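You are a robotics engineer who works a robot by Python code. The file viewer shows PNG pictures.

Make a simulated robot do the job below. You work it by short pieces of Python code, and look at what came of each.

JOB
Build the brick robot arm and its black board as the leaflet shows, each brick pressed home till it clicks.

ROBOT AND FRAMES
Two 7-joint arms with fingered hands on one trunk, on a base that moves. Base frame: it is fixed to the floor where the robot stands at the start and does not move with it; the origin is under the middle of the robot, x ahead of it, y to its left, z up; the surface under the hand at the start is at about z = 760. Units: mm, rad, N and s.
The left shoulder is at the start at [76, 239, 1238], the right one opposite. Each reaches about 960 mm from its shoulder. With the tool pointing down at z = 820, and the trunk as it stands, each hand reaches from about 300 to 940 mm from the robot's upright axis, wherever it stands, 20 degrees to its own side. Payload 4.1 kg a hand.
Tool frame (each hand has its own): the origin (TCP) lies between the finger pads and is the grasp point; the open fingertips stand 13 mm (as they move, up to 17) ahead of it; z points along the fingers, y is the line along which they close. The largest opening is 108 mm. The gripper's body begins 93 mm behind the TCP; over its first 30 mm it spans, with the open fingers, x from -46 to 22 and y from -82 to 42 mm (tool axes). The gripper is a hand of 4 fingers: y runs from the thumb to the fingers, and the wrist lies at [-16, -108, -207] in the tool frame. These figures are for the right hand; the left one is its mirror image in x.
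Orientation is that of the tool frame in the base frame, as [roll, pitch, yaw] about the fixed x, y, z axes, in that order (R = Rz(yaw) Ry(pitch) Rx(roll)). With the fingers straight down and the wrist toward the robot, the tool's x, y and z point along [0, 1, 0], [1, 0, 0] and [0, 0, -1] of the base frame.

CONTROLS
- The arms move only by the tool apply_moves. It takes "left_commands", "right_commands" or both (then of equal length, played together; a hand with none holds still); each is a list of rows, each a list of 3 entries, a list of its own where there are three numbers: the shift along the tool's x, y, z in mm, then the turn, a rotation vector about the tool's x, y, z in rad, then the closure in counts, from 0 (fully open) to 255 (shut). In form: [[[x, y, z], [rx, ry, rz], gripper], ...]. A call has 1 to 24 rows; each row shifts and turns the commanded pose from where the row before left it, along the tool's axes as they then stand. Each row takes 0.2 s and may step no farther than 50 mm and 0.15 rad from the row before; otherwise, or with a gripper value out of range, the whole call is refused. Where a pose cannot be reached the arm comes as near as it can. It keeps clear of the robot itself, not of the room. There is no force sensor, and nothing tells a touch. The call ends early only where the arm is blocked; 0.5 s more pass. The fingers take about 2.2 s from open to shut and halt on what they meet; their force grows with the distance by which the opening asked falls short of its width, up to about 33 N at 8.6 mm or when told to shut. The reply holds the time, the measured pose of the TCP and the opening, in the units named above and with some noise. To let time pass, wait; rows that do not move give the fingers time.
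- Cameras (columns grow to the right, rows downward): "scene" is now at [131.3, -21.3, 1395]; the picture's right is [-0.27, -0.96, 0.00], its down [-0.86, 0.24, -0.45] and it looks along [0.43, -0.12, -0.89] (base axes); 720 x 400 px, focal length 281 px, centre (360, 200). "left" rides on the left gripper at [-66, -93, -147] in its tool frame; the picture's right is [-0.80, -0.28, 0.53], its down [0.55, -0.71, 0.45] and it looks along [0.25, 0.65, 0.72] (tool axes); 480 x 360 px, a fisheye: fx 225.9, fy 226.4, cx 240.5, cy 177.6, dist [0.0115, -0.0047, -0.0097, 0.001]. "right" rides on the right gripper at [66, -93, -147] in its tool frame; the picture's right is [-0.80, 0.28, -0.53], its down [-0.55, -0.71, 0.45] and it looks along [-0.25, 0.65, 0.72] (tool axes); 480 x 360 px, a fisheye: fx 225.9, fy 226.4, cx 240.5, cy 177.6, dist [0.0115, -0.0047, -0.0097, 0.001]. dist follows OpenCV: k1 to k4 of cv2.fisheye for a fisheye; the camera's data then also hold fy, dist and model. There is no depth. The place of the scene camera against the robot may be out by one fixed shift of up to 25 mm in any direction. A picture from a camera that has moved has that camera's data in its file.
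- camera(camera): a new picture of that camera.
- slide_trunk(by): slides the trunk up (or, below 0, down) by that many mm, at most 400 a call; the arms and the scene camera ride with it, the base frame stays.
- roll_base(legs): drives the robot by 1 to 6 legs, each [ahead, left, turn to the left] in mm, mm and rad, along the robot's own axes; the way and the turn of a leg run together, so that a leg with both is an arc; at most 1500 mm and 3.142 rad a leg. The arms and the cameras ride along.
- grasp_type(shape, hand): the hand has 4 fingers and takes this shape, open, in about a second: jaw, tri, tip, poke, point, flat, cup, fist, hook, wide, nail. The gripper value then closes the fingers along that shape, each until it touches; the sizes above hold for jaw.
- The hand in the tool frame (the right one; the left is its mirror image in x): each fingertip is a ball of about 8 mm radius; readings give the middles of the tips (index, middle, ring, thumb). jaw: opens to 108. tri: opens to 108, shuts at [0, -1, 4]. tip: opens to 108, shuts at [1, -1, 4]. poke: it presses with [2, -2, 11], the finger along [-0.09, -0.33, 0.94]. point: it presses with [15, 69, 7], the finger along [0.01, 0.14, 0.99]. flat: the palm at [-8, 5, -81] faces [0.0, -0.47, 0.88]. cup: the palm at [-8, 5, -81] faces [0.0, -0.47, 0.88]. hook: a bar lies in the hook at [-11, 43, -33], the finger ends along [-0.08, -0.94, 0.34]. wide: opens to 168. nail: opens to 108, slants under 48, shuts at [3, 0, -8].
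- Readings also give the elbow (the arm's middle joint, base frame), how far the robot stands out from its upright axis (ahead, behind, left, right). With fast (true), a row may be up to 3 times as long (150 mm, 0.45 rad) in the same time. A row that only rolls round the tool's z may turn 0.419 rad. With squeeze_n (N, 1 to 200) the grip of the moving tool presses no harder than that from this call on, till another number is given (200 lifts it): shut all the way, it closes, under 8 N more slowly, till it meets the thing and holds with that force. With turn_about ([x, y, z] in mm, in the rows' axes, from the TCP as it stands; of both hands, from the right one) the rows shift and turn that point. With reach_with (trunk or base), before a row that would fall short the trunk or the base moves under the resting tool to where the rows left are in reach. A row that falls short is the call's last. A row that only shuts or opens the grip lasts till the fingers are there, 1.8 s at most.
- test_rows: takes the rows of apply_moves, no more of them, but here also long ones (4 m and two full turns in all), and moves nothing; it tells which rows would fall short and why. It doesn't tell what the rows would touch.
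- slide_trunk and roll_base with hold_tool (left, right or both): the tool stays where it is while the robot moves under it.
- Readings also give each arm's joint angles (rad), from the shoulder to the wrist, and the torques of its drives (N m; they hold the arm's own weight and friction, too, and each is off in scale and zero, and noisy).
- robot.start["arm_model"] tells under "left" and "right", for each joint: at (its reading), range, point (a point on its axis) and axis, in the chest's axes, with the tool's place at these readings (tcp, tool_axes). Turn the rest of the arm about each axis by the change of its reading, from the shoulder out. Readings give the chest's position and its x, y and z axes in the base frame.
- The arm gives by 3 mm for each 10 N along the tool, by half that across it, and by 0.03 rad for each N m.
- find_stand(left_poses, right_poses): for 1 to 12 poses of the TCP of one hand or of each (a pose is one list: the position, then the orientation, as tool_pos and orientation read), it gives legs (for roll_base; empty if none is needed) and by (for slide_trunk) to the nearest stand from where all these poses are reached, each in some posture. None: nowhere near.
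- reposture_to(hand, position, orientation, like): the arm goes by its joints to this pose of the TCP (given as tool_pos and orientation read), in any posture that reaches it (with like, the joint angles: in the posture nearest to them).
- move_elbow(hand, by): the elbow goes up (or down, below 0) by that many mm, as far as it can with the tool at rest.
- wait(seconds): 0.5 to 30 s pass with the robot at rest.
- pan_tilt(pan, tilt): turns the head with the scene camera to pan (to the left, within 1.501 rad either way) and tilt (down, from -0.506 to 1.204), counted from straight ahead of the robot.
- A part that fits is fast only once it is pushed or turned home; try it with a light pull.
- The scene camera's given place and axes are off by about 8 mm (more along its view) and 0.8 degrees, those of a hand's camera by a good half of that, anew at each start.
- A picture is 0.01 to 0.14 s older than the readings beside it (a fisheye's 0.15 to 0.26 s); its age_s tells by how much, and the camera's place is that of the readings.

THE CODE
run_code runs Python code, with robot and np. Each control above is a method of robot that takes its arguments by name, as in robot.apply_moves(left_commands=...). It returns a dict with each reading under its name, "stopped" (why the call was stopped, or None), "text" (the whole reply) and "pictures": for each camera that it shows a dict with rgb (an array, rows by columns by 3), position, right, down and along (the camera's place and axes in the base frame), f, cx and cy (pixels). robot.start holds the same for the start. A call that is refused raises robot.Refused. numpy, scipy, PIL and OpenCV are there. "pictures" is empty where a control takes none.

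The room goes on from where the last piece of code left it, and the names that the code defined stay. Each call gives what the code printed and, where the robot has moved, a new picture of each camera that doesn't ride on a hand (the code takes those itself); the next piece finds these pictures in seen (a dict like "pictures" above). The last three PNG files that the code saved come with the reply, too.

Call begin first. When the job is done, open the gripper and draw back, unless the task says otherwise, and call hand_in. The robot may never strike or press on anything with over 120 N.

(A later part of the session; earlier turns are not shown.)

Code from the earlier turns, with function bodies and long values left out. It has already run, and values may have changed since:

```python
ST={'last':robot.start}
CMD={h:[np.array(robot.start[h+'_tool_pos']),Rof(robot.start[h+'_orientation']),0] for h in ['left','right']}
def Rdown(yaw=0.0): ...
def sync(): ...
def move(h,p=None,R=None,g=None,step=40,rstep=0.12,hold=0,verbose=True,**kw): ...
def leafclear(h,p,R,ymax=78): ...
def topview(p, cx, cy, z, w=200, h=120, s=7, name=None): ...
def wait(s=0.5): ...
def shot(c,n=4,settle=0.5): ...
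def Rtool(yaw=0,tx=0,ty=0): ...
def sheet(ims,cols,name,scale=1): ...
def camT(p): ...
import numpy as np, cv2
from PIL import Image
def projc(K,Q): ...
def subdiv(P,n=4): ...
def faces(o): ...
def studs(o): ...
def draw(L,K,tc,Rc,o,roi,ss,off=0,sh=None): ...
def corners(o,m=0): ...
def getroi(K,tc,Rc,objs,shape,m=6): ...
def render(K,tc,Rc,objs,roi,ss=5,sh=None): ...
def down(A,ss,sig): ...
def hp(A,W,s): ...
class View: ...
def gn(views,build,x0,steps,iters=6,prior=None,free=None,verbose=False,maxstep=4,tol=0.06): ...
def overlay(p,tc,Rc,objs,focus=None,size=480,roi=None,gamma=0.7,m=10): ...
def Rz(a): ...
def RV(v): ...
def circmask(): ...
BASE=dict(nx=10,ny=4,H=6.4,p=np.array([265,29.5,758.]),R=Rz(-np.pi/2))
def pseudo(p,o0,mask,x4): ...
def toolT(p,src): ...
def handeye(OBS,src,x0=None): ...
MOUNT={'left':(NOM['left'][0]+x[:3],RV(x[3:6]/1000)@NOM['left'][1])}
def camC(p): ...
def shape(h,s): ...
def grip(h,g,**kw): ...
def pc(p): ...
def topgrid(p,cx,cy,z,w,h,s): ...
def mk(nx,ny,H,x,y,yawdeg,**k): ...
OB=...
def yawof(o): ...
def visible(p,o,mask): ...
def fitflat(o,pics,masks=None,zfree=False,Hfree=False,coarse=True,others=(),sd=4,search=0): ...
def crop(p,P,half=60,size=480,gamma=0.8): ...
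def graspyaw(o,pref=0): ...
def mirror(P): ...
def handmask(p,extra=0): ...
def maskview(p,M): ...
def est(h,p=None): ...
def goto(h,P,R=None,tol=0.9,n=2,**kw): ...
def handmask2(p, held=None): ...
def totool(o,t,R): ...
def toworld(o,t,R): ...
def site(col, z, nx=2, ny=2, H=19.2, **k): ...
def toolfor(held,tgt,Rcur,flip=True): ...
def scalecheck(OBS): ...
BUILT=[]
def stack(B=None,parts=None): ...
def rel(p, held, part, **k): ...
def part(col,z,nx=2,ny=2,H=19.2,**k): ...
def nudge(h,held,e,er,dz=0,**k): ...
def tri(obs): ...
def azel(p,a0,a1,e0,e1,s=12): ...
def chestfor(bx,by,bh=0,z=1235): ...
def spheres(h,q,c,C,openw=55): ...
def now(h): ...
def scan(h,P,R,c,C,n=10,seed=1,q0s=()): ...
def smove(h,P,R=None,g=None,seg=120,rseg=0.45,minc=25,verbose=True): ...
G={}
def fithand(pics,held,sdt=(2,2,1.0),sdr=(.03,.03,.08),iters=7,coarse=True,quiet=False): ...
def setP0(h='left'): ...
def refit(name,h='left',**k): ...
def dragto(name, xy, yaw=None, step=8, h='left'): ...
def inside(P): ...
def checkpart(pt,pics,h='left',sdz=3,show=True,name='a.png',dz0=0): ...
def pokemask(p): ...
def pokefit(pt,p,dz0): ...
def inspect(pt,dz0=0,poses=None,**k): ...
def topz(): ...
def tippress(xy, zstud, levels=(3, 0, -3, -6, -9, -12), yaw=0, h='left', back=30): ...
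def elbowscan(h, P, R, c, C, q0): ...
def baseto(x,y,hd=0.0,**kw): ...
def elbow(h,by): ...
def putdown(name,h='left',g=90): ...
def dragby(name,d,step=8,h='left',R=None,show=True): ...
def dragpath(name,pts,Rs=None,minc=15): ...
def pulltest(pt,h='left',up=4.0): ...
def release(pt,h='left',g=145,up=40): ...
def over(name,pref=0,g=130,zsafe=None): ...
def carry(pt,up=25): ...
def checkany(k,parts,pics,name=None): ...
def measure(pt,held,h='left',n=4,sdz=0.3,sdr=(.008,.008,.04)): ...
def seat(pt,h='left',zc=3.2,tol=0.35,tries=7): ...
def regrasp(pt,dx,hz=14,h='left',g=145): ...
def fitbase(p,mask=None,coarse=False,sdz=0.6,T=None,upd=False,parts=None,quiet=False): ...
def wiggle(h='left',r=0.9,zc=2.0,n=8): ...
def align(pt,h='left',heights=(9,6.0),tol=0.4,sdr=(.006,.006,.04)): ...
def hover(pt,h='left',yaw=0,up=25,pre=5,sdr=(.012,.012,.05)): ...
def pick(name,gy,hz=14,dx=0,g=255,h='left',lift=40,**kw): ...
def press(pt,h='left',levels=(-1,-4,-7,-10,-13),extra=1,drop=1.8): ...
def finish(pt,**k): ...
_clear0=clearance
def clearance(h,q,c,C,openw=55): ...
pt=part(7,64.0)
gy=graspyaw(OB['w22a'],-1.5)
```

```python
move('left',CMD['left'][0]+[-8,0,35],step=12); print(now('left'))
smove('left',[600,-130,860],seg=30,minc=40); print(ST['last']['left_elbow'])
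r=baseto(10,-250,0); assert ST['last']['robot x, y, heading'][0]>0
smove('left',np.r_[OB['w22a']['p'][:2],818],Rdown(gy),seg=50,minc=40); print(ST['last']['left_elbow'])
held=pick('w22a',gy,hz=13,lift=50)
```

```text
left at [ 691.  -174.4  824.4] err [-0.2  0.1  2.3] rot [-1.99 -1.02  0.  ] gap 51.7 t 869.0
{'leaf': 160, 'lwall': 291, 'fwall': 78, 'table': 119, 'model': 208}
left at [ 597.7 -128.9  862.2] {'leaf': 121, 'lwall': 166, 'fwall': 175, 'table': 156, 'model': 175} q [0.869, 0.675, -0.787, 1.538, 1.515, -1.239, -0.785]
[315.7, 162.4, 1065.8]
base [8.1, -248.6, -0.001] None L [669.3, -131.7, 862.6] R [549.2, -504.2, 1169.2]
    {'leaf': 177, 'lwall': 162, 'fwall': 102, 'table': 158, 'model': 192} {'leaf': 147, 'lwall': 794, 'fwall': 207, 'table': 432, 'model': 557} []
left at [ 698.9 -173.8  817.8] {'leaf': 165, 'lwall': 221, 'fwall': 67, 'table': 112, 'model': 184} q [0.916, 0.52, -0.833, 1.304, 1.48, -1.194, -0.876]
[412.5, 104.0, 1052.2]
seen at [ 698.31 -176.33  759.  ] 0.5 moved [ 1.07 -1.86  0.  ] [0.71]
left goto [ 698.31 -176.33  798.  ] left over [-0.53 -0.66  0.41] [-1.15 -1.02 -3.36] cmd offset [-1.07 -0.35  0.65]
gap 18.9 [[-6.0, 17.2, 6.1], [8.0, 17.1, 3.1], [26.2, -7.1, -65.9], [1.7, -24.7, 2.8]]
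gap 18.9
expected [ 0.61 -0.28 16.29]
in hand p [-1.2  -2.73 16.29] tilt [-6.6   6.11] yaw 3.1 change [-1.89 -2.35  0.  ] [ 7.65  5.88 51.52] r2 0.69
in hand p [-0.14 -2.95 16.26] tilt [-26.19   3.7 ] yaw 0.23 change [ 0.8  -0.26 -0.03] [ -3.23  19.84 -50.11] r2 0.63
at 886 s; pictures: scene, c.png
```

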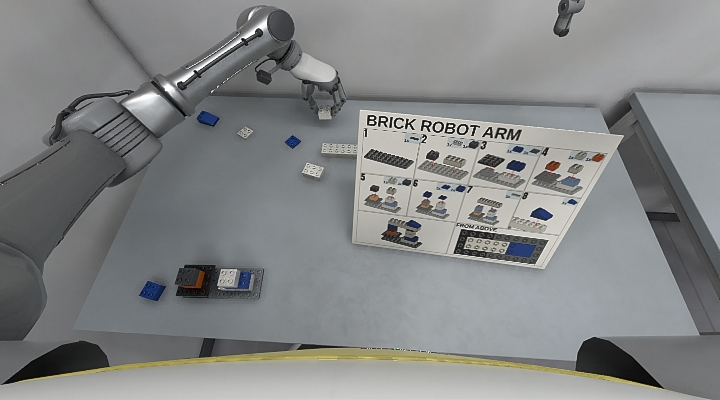

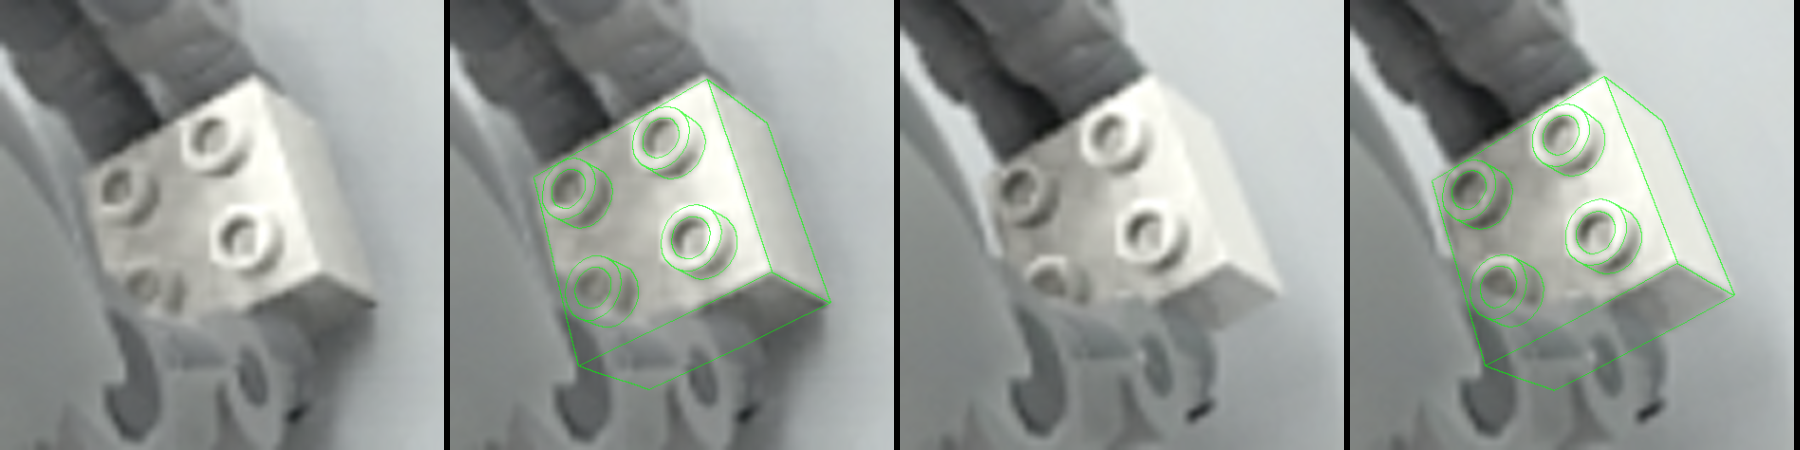

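```python
smove('left',[640,-90,905],Rdown(-1.0),seg=60,rseg=0.3,minc=40)
smove('left',[600,-20,915],Rdown(0),seg=60,rseg=0.3,minc=40)
baseto(-260,-230,0)
carry(pt)
```

```text
left at [638.9 -89.4 903.5] {'leaf': 188, 'lwall': 100, 'fwall': 141, 'table': 200, 'model': 192} q [0.695, 0.845, -0.71, 1.937, 1.133, -1.136, -0.026]
left at [600.5 -20.8 915. ] {'leaf': 152, 'lwall': 105, 'fwall': 186, 'table': 174, 'model': 139} q [0.471, 0.784, -0.627, 2.197, 0.428, -1.566, 0.981]
base [-253.7, -234.3, -0.002] None L [332.6, -1.0, 913.6] R [282.2, -486.0, 1169.0]
    {'leaf': 249, 'lwall': 102, 'fwall': 453, 'table': 209, 'model': 196} {'leaf': 209, 'lwall': 791, 'fwall': 473, 'table': 463, 'model': 626} []
left at [270.9  -4.6 869. ] {'leaf': 253, 'lwall': 96, 'fwall': 516, 'table': 163, 'model': 155} q [0.279, 0.792, -0.656, 2.306, 0.29, -1.489, 1.002]
in hand p [-0.09 -2.07 16.26] tilt [-26.56   3.42] yaw -0.37 change [ 0.04  0.88 -0.  ] [ -0.55   0.4  -10.4 ] r2 0.01
plate [267.42  28.32 759.48] -91.4 r2 0.7
  brick must move [ -2.31   0.95 -24.64] turn(mrad) [  4.75   4.96 -12.62]
  brick must move [ -2.32   0.95 -24.61] turn(mrad) [  4.75   4.96 -12.58]
in hand p [ 0.1  -1.48 16.26] tilt [-26.69   3.54] yaw -0.74 change [ 0.19  0.59 -0.  ] [-0.05  0.15 -6.45] r2 0.01
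  brick must move [-0.86 -0.25 -9.46] turn(mrad) [-4.08 -5.87 -4.71]
in hand p [-0.02 -1.24 16.26] tilt [-26.75   2.9 ] yaw -0.42 change [0.07 0.83 0.  ] [-0.54  0.19 -0.97] r2 0.02
  brick must move [-0.08  0.16 -6.64] turn(mrad) [-4.83 -5.37  0.93]
at 902 s; pictures: scene, a.png
```

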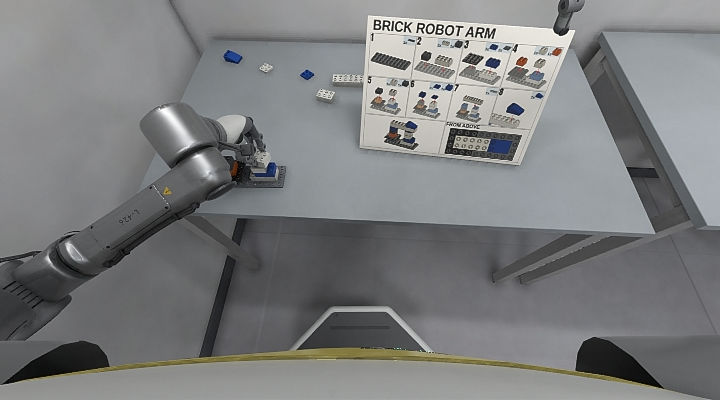

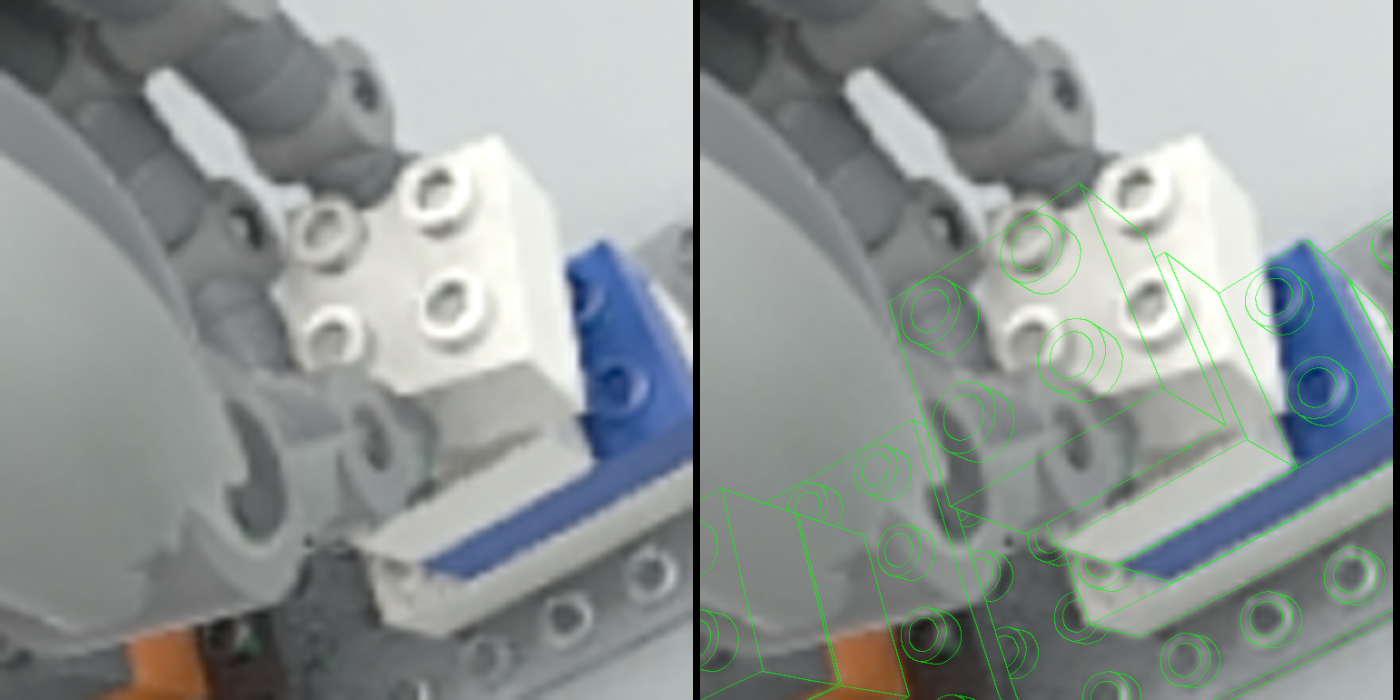

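```python
move('left',CMD['left'][0]+[0,0,25],step=10); print(ST['last']['left_fingertips'])
move('left',[400,-20,CMD['left'][0][2]],Rdown(0),step=20); move('left',[400,-20,810],step=20)
p=shot('left'); print(ST['last']['left_fingertips'])
best=None
for dx,dy,a in [(-13,0,0.2),(-11,-2,0.15),(-15,2,0.25),(-13,-3,0.3)]:
    h1=dict(G['hb'],p=np.array([dx,dy,16.3]),R=Rz(a)@np.diag([1.,-1,-1])); h2=fithand([p],h1,sdt=(4,4,1),sdr=(.05,.05,.2))
    if best is None or G['r2']>best[0]: best=(G['r2'],h2)
G['held']=best[1]; Image.fromarray(overlay(p,*MOUNT['left'],[best[1]],size=600,m=20)).save('a.png')
```

```text
left at [266.9  -2.5 870.8] err [-0.07 -0.    0.61] rot [1.25 3.57 3.01] gap 4.1 t 902.6
[[-12.5, 18.0, 6.7], [10.7, -0.4, 1.2], [28.2, -4.2, -71.0], [-0.7, -14.6, 3.2]]
left at [400.1 -19.7 871.5] err [0.1  0.3  1.31] rot [-2.   -0.59  0.2 ] gap 4.1 t 904.5
left at [398.9 -20.5 810.8] err [-1.1 -0.5  0.8] rot [-1.   -5.59  0.21] gap 4.1 t 905.8
[[-12.5, 18.0, 6.7], [10.7, -0.4, 1.2], [28.2, -4.2, -71.0], [-0.7, -14.6, 3.2]]
in hand p [-12.03  -0.97  16.67] tilt [-89.    77.72] yaw 13.0 change [-0.22  0.08  0.46] [78.95 88.29 23.47] r2 0.64
in hand p [-12.05  -0.98  16.67] tilt [-88.36  78.2 ] yaw 13.03 change [-2.23  2.07  0.46] [81.63 85.62 74.05] r2 0.64
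in hand p [-12.04  -0.99  16.66] tilt [-88.76  78.38] yaw 13.03 change [ 1.77 -1.93  0.46] [ 77.4   89.98 -25.95] r2 0.64
in hand p [-11.99  -0.85  16.85] tilt [-88.7   77.29] yaw 13.01 change [-0.18  3.19  0.64] [ 74.05  91.82 -76.13] r2 0.64
at 906 s; pictures: scene, a.png
```

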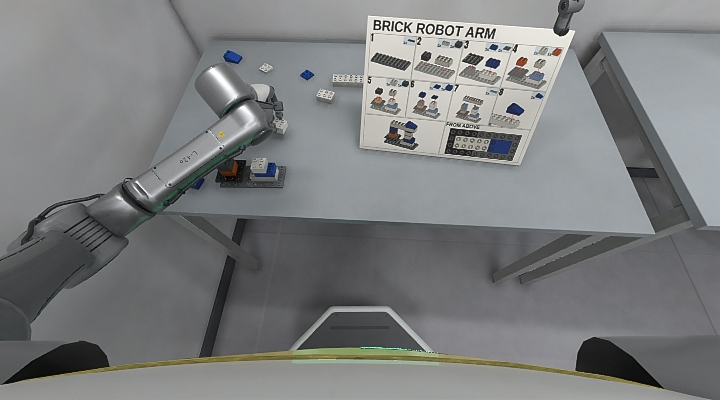

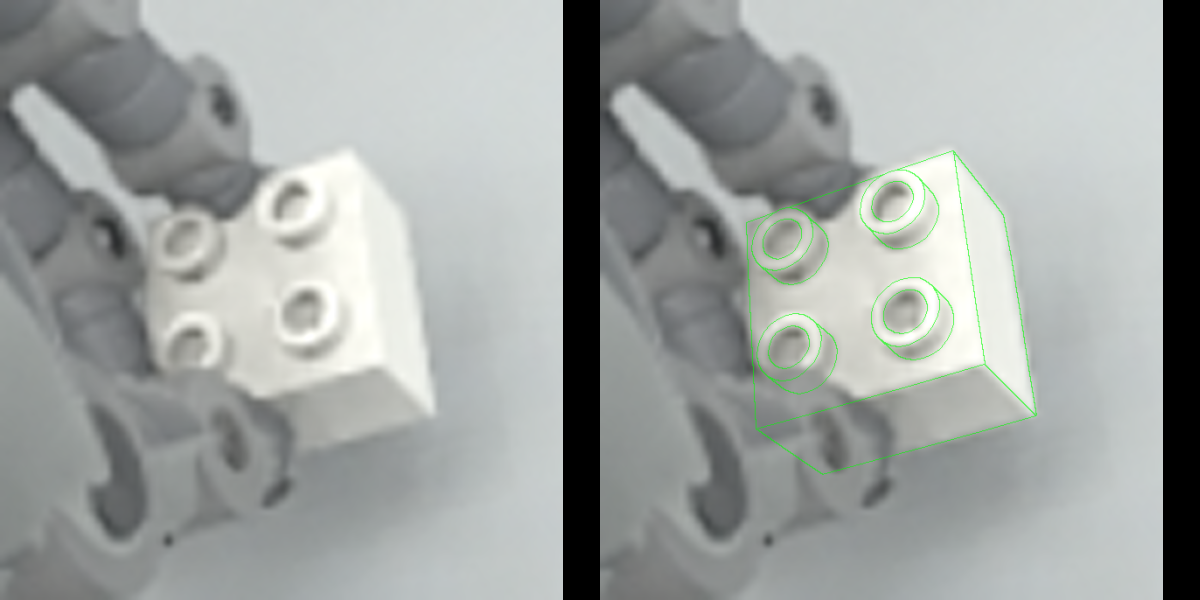

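```python
_fithand=fithand
def fithand(*a,minr2=0.28,**k):
    o=_fithand(*a,**k)
    if G['r2']<minr2: raise RuntimeError('in-hand fit poor %.2f'%G['r2'])
    return o
held=G['held']; zw=CMD['left'][1]@held['R'][:,2]; ax=np.cross(zw,[0,0,1]); nudge('left',held,np.zeros(3),ax)
p,o2,r2=putdown('w22a',g=110)
gy=over('w22a',pref=0,zsafe=830); held=pick('w22a',gy,hz=12.5,squeeze_n=20)
carry(pt)
```

```text
left at [397.6 -18.7 811.7] err [-1.14 -0.13  2.8 ] rot [-1.74 -3.17 -1.05] gap 4.1 t 907.0
w22a at [400.86 -33.37 759.  ] 79.9 [0.82]
grasp yaw -10.05149861333448
left at [402.5 -33.5 820.2] {'leaf': 196, 'lwall': 140, 'fwall': 382, 'table': 114, 'model': 105} q [0.524, 0.675, -0.754, 1.831, 0.403, -1.213, 0.789]
seen at [402.25 -33.14 759.  ] 79.9 moved [1.4  0.23 0.  ] [0.81]
left goto [402.25 -33.14 797.5 ] left over [-0.38 -0.33 -0.12] [-0.17 -3.93  6.94] cmd offset [-0.02  1.48 -0.58]
gap 25.2 [[-10.9, 19.3, 4.7], [9.3, 20.1, 3.5], [27.5, -6.6, -65.9], [1.3, -21.8, 2.6]]
gap 24.1
expected [-0.32 -0.88 17.21]
in hand p [-1.6  -0.76 17.22] tilt [-18.06   2.1 ] yaw 1.7 change [-1.52  0.2   0.02] [ 5.86 17.26 36.49] r2 0.72
in hand p [-1.78 -1.1  17.23] tilt [-14.14  14.67] yaw 1.89 change [-0.13 -0.17  0.01] [12.62 -3.96  3.22] r2 0.72
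left at [268.2  -1.1 869.9] {'leaf': 259, 'lwall': 87, 'fwall': 521, 'table': 163, 'model': 155} q [0.29, 0.822, -0.695, 2.32, 0.269, -1.499, 1.056]
in hand p [-1.88 -1.54 17.29] tilt [-6.56 20.54] yaw 2.47 change [ 0.   -0.37  0.05] [ 5.98 -7.75 10.05] r2 0.67
plate [267.81  28.07 759.57] -91.33 r2 0.69
  brick must move [  0.78  -0.1  -25.53] turn(mrad) [10.77 -7.38 15.54]
  brick must move [  0.77  -0.1  -25.55] turn(mrad) [10.77 -7.38 15.45]
in hand p [-1.84 -1.55 17.32] tilt [-7.8  21.43] yaw 2.45 change [0.03 0.01 0.04] [ 0.88  1.25 -0.28] r2 0.67
  brick must move [-0.9   1.08 -9.04] turn(mrad) [-0.76  3.55 -0.46]
in hand p [-1.84 -1.53 17.36] tilt [-7.   21.66] yaw 2.48 change [0.04 0.03 0.07] [1.12 0.43 0.16] r2 0.66
  brick must move [-0.8  -1.1  -5.78] turn(mrad) [ 0.91  2.91 -0.05]
in hand p [-1.87 -1.58 17.34] tilt [-6.38 23.33] yaw 2.45 change [0.02 0.   0.05] [ 2.79 -0.17 -0.3 ] r2 0.65
  brick must move [-0.57  0.8  -6.3 ] turn(mrad) [ 0.67  1.35 -1.97]
in hand p [-1.85 -1.58 17.35] tilt [-6.65 23.43] yaw 2.45 change [ 0.03 -0.    0.06] [ 2.89  0.09 -0.31] r2 0.66
  brick must move [ 0.44 -0.01 -6.36] turn(mrad) [ 0.49  1.3  -0.87]
in hand p [-1.83 -1.59 17.34] tilt [-7.13 23.21] yaw 2.35 change [ 0.04 -0.01  0.05] [ 2.65  0.62 -2.07] r2 0.65
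  brick must move [ 0.51  0.18 -5.49] turn(mrad) [-0.6   2.09 -1.64]
in hand p [-1.75 -1.59 17.35] tilt [-7.59 23.33] yaw 2.16 change [ 0.12 -0.01  0.06] [ 2.75  1.15 -5.46] r2 0.63
  brick must move [-0.47  0.27 -5.76] turn(mrad) [-0.82  1.25 -6.96]
at 939 s; pictures: scene, c.png, a.png
```

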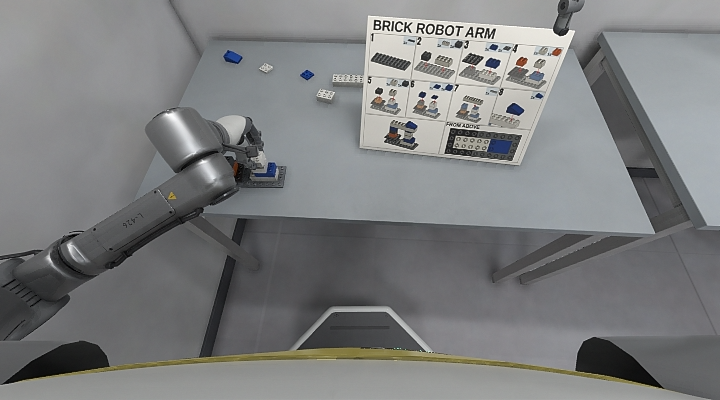

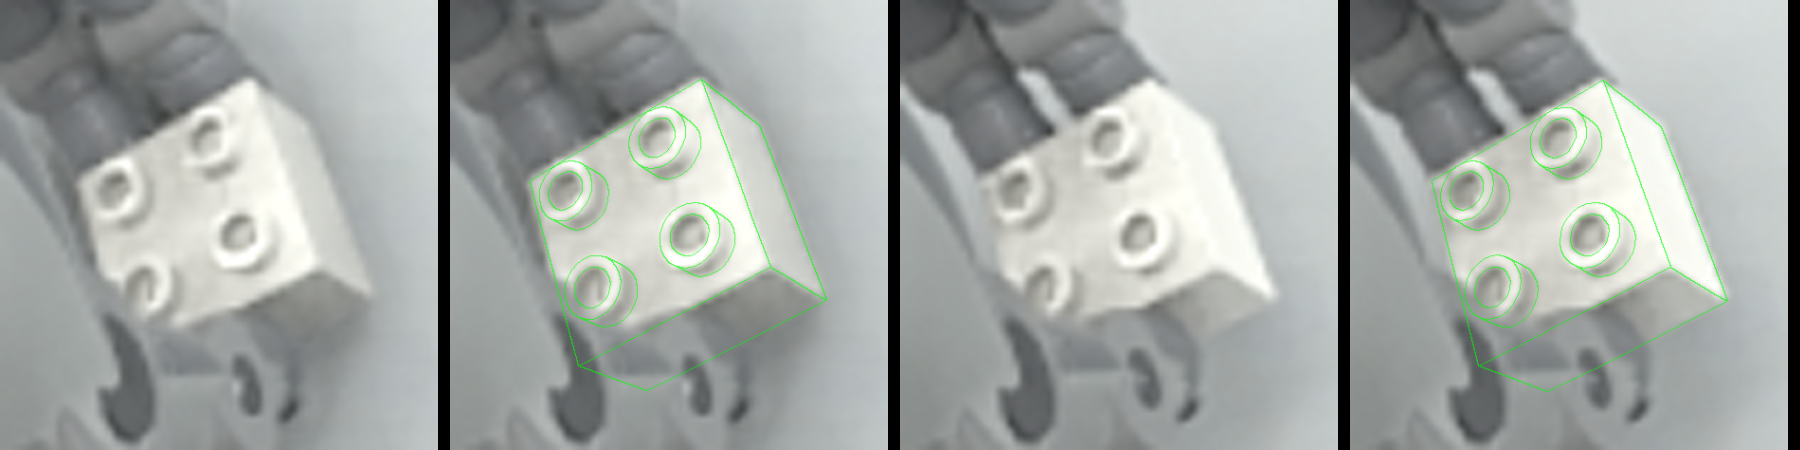

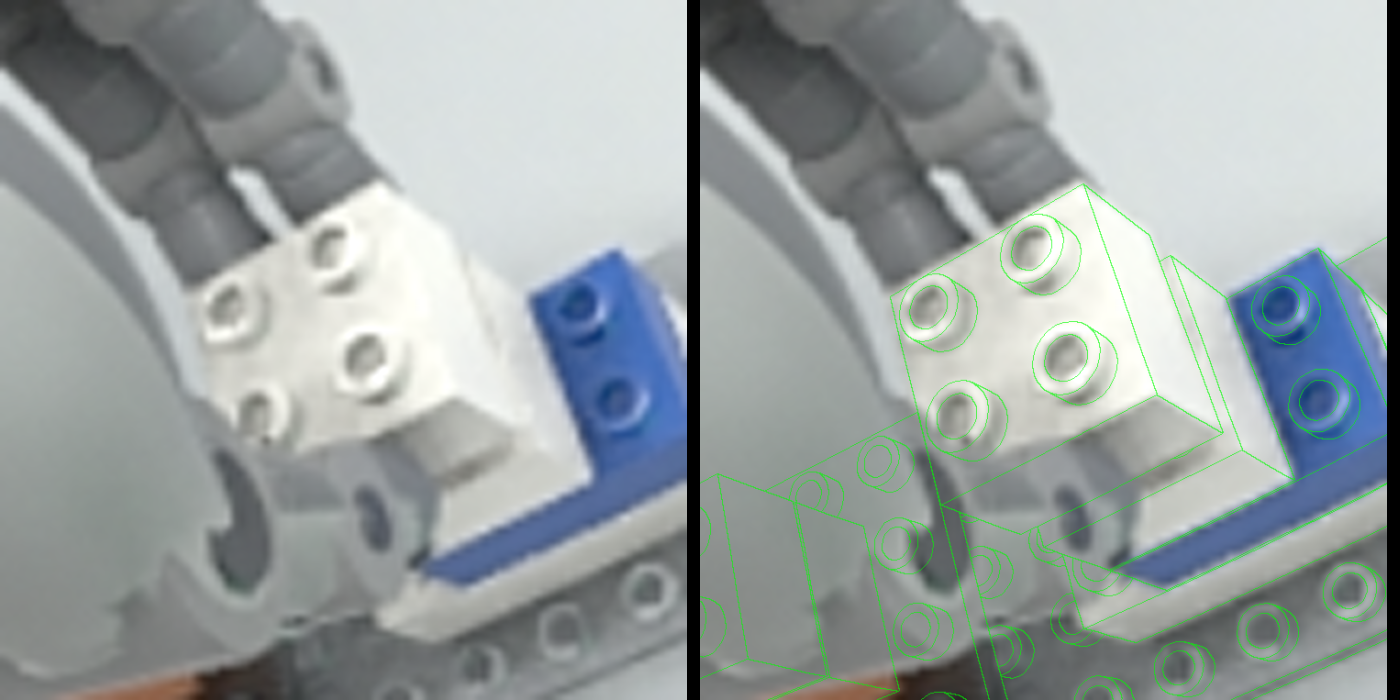

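```python
finish(pt)
```

```text
cmd -1 tool z 843.5 off [-0.39 -0.33  3.12] height 3.08 side 0.51 tilt [-6.08  2.88] r2 0.64 0.76 tq 8.17 3.53
  cmd -4 tool z 840.5 off [-0.14  0.18  0.9 ] height 1.24 side 0.0 tilt [ -3.62 -19.73] r2 0.67 0.77 tq 7.87 3.44
  cmd -7 tool z 840.3 off [-0.28  0.49 -0.24] height 0.58 side 0.08 tilt [ 3.58 -7.28] r2 0.68 0.76 tq 5.81 2.28
  cmd -10 tool z 839.3 off [-0.3   0.64 -0.68] height 0.34 side 0.15 tilt [-4.37 -0.09] r2 0.65 0.76 tq 5.22 0.83
done 3
plate [267.43  27.55 758.74] -91.58 r2 0.76
plate [268.19  27.61 760.08] -91.07 r2 0.65
  pull: hand rose 3.63 plate rose 1.34
plate [266.73  28.23 760.03] -91.87 r2 0.68
part off by [-0.26 -0.16  0.21] rot [-11.14   8.7    3.59] r2 [0.8]
at 960 s; pictures: scene, c.png, b.png, a.png
```

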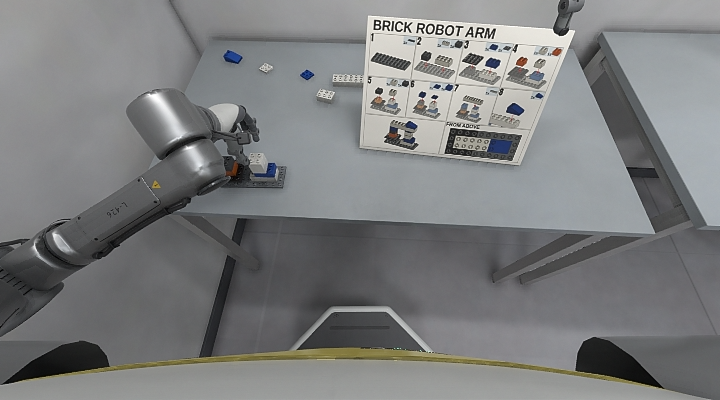

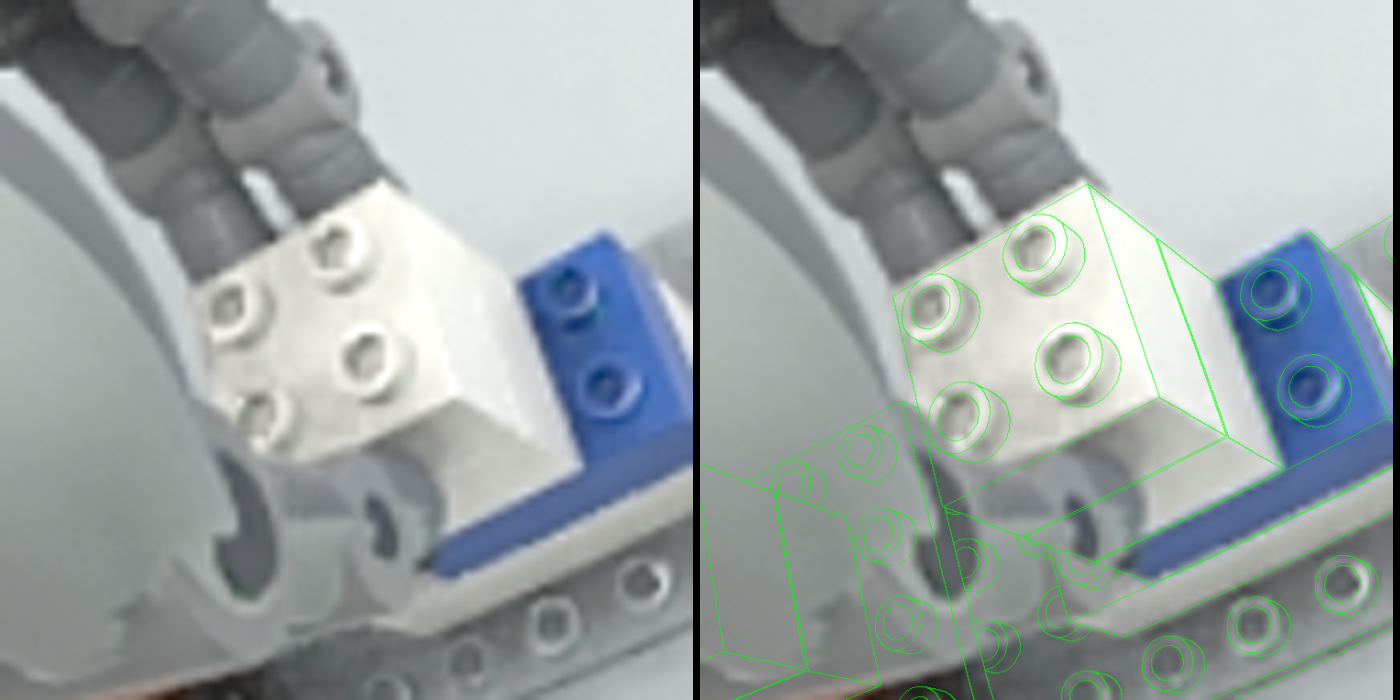

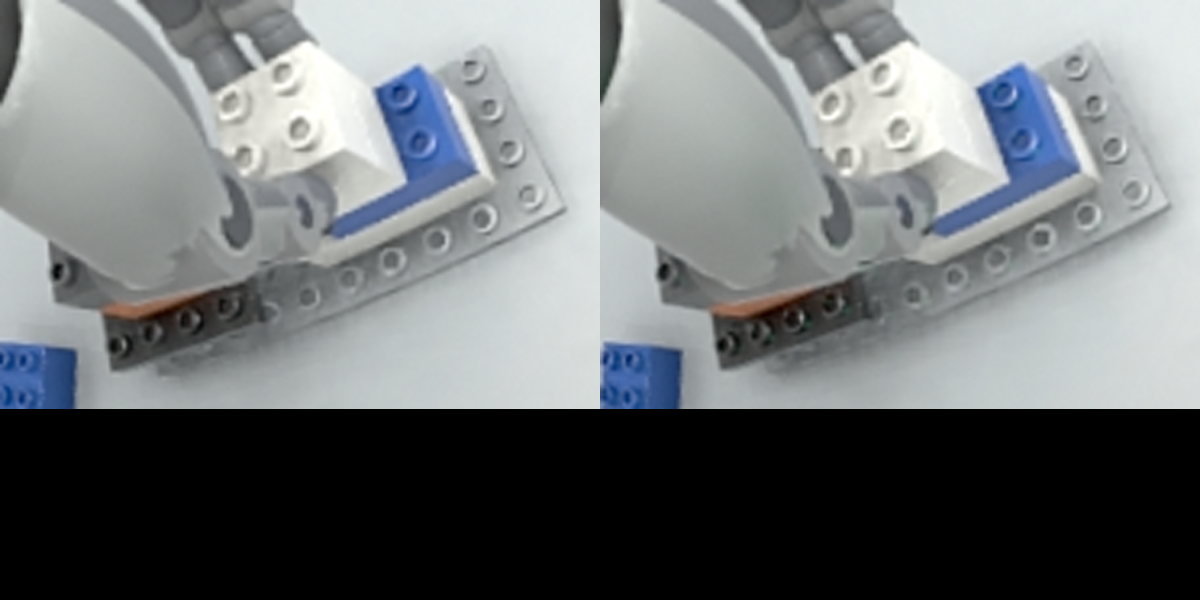

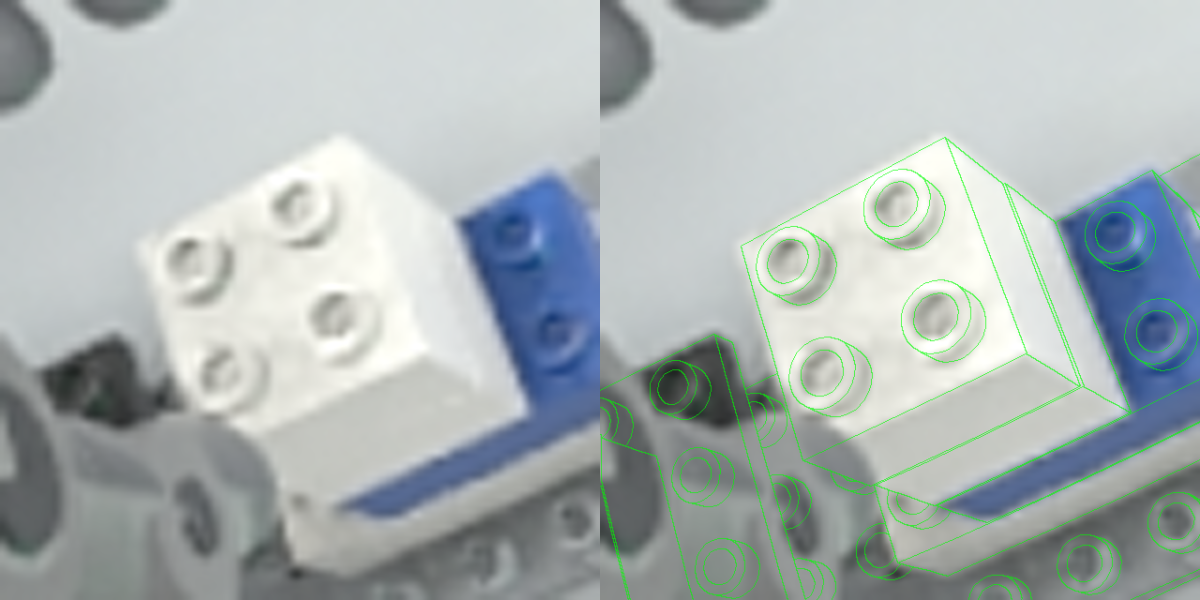

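```python
print(ST['last']['left_elbow']); elbow('left',-90); sync()
pt=part(2,70.4)
gy=graspyaw(OB['blue'],0); print(np.degrees(gy))
smove('left',[265,0,905],g=135)
smove('left',np.r_[OB['blue']['p'][:2],895],Rdown(gy),seg=50,minc=35)
smove('left',np.r_[OB['blue']['p'][:2],818],seg=40,minc=35)
held=pick('blue',gy,hz=12.5,squeeze_n=20)
carry(pt)
```

```text
[-54.7, 264.0, 977.8]
elbow [-92.5, 146.1, 884.9] [0.168, 0.422, -0.389, 2.3, 0.124, -1.682, 0.625] {'leaf': 260, 'lwall': 208, 'fwall': 521, 'table': 172, 'model': 151} None
-16.30636226649497
left at [265.4  -0.3 904.3] {'leaf': 269, 'lwall': 205, 'fwall': 522, 'table': 194, 'model': 175} q [0.211, 0.428, -0.37, 2.342, 0.152, -1.766, 0.63]
left at [252.4 174.7 894.9] {'leaf': 423, 'lwall': 92, 'fwall': 543, 'table': 189, 'model': 193} q [0.003, 0.744, 0.075, 2.234, 0.785, -1.443, 0.145]
left at [254.2 175.7 815.4] {'leaf': 410, 'lwall': 121, 'fwall': 542, 'table': 110, 'model': 128} q [-0.058, 0.656, 0.007, 2.105, 0.686, -1.286, 0.037]
seen at [252.43 174.12 759.  ] -16.4 moved [ 0.64 -0.08  0.  ] [0.75]
left goto [252.43 174.12 797.5 ] left over [-0.61  0.54 -0.63] [-0.56  4.42  1.48] cmd offset [-1.95 -1.24  1.27]
gap 22.9 [[-8.8, 19.3, 4.7], [9.8, 19.0, 4.4], [26.5, -6.1, -69.8], [0.6, -23.4, 3.0]]
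gap 22.9
expected [ 0.81  0.32 17.52]
in hand p [ 0.92 -1.44 17.49] tilt [-1.66  5.41] yaw 92.29 change [ 0.04 -1.74 -0.03] [ 1.66  4.24 42.17] r2 0.56
in hand p [ 1.36 -1.59 17.54] tilt [-6.8  11.78] yaw 91.35 change [ 0.38 -0.06  0.05] [  6.3    5.27 -16.24] r2 0.61
left at [271.4  75.3 876.1] {'leaf': 329, 'lwall': 165, 'fwall': 521, 'table': 169, 'model': 148} q [0.108, 0.531, -0.216, 2.274, 0.298, -1.588, 0.51]
in hand p [ 1.08 -1.89 17.58] tilt [-0.76 17.04] yaw 92.2 change [-0.21 -0.24  0.04] [ 5.32 -6.25 14.73] r2 0.32
plate [267.07  27.96 759.85] -91.81 r2 0.67
  brick must move [ -0.34   1.54 -22.95] turn(mrad) [-0.58 -5.23 14.37]
  brick must move [ -0.33   1.54 -23.03] turn(mrad) [-0.58 -5.23 14.62]
in hand p [ 1.17 -1.94 17.56] tilt [ 1.43 17.7 ] yaw 91.61 change [ 0.12 -0.04 -0.02] [  0.67  -2.01 -10.39] r2 0.32
  brick must move [-0.21  0.07 -9.85] turn(mrad) [  1.18  -0.2  -12.67]
in hand p [ 1.18 -1.9  17.58] tilt [ 1.35 16.94] yaw 91.71 change [ 0.13 -0.01 -0.  ] [-0.1  -1.96 -8.66] r2 0.32
  brick must move [-0.19  0.45 -5.75] turn(mrad) [ 1.8  -0.25 -1.51]
in hand p [ 1.14 -1.96 17.52] tilt [ 1.9  17.18] yaw 91.68 change [ 0.1  -0.06 -0.06] [ 0.15 -2.5  -9.15] r2 0.31
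  brick must move [-0.04 -0.28 -6.05] turn(mrad) [ 2.91 -0.65 -1.68]
at 985 s; pictures: scene, c.png, a.png
```

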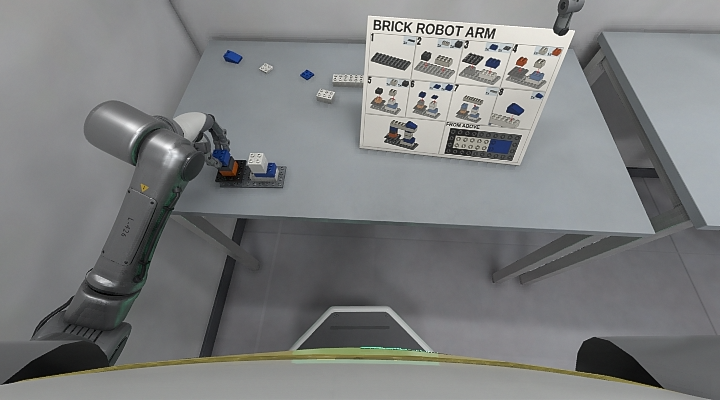

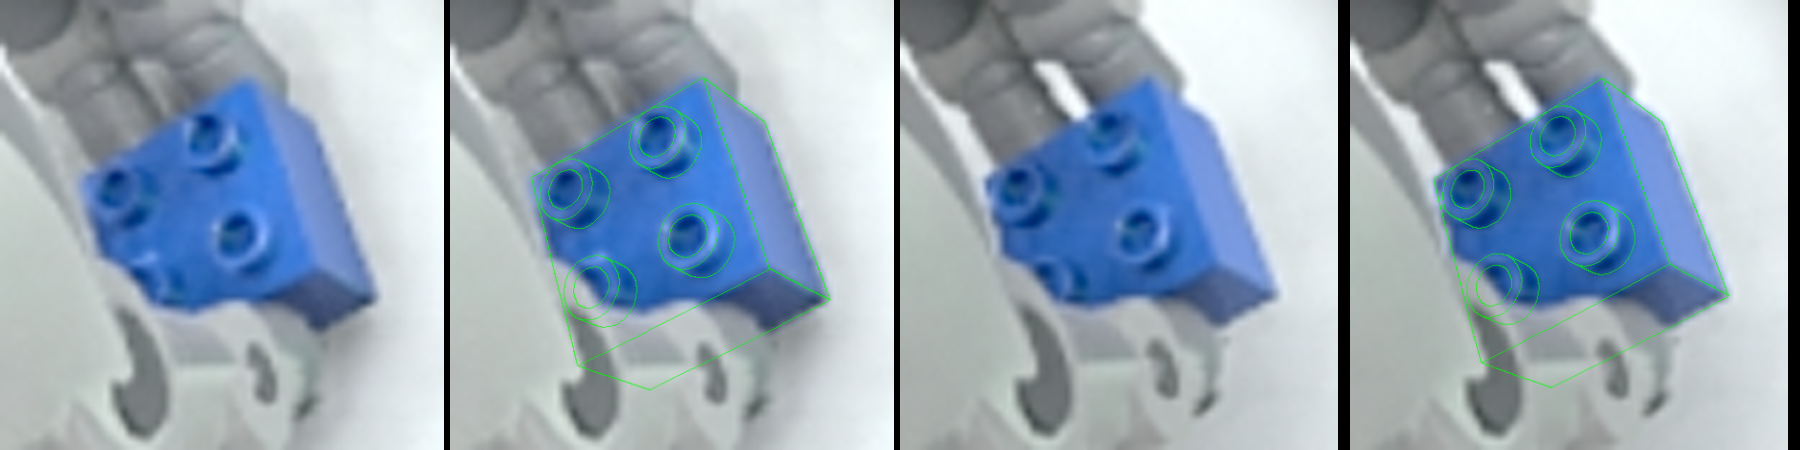

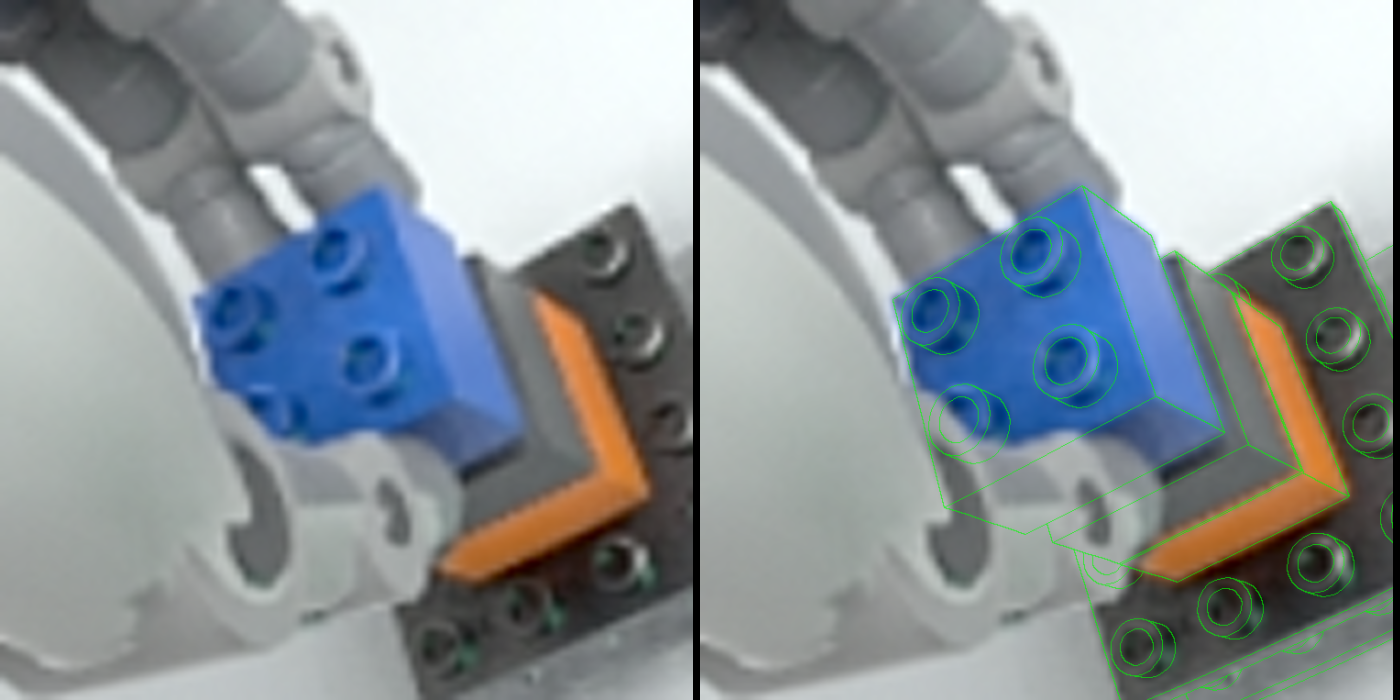

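```python
import inspect as _insp
import types
def fithand(*a,minr2=0.15,**k):
    o=_fithand(*a,**k)
    if G['r2']<minr2: raise RuntimeError('in-hand fit poor %.2f'%G['r2'])
    return o
try:
    finish(pt)
except Exception as e:
    print('ERR',e); move('left',G['P0']+[0,0,2],step=4)
```

```text
cmd -1 tool z 848.9 off [-0.58  0.49  1.89] height 2.97 side 0.15 tilt [6.05 0.38] r2 0.33 0.7 tq 7.18 3.93
  cmd -4 tool z 848.6 off [-0.45  0.48  0.81] height 1.77 side 0.05 tilt [ 3.98 -1.74] r2 0.35 0.69 tq 6.35 2.8
  cmd -7 tool z 845.8 off [-0.4   0.33 -1.09] height -0.36 side 0.11 tilt [0.77 4.5 ] r2 0.36 0.7 tq 5.81 3.03
  cmd -10 tool z 844.8 off [-0.66  0.85 -1.75] height -0.2 side 0.02 tilt [ 0.62 -2.2 ] r2 0.38 0.69 tq 3.77 1.26
done 2
plate [266.55  29.98 760.06] -91.73 r2 0.7
plate [266.61  28.82 762.17] -92.46 r2 0.49
  pull: hand rose 4.04 plate rose 2.11
plate [266.8   29.42 759.99] -91.79 r2 0.67
part off by [-0.32  0.05 -0.43] rot [-6.93  6.54 -2.41] r2 [0.86]
at 1006 s; pictures: scene, c.png, b.png, a.png
```

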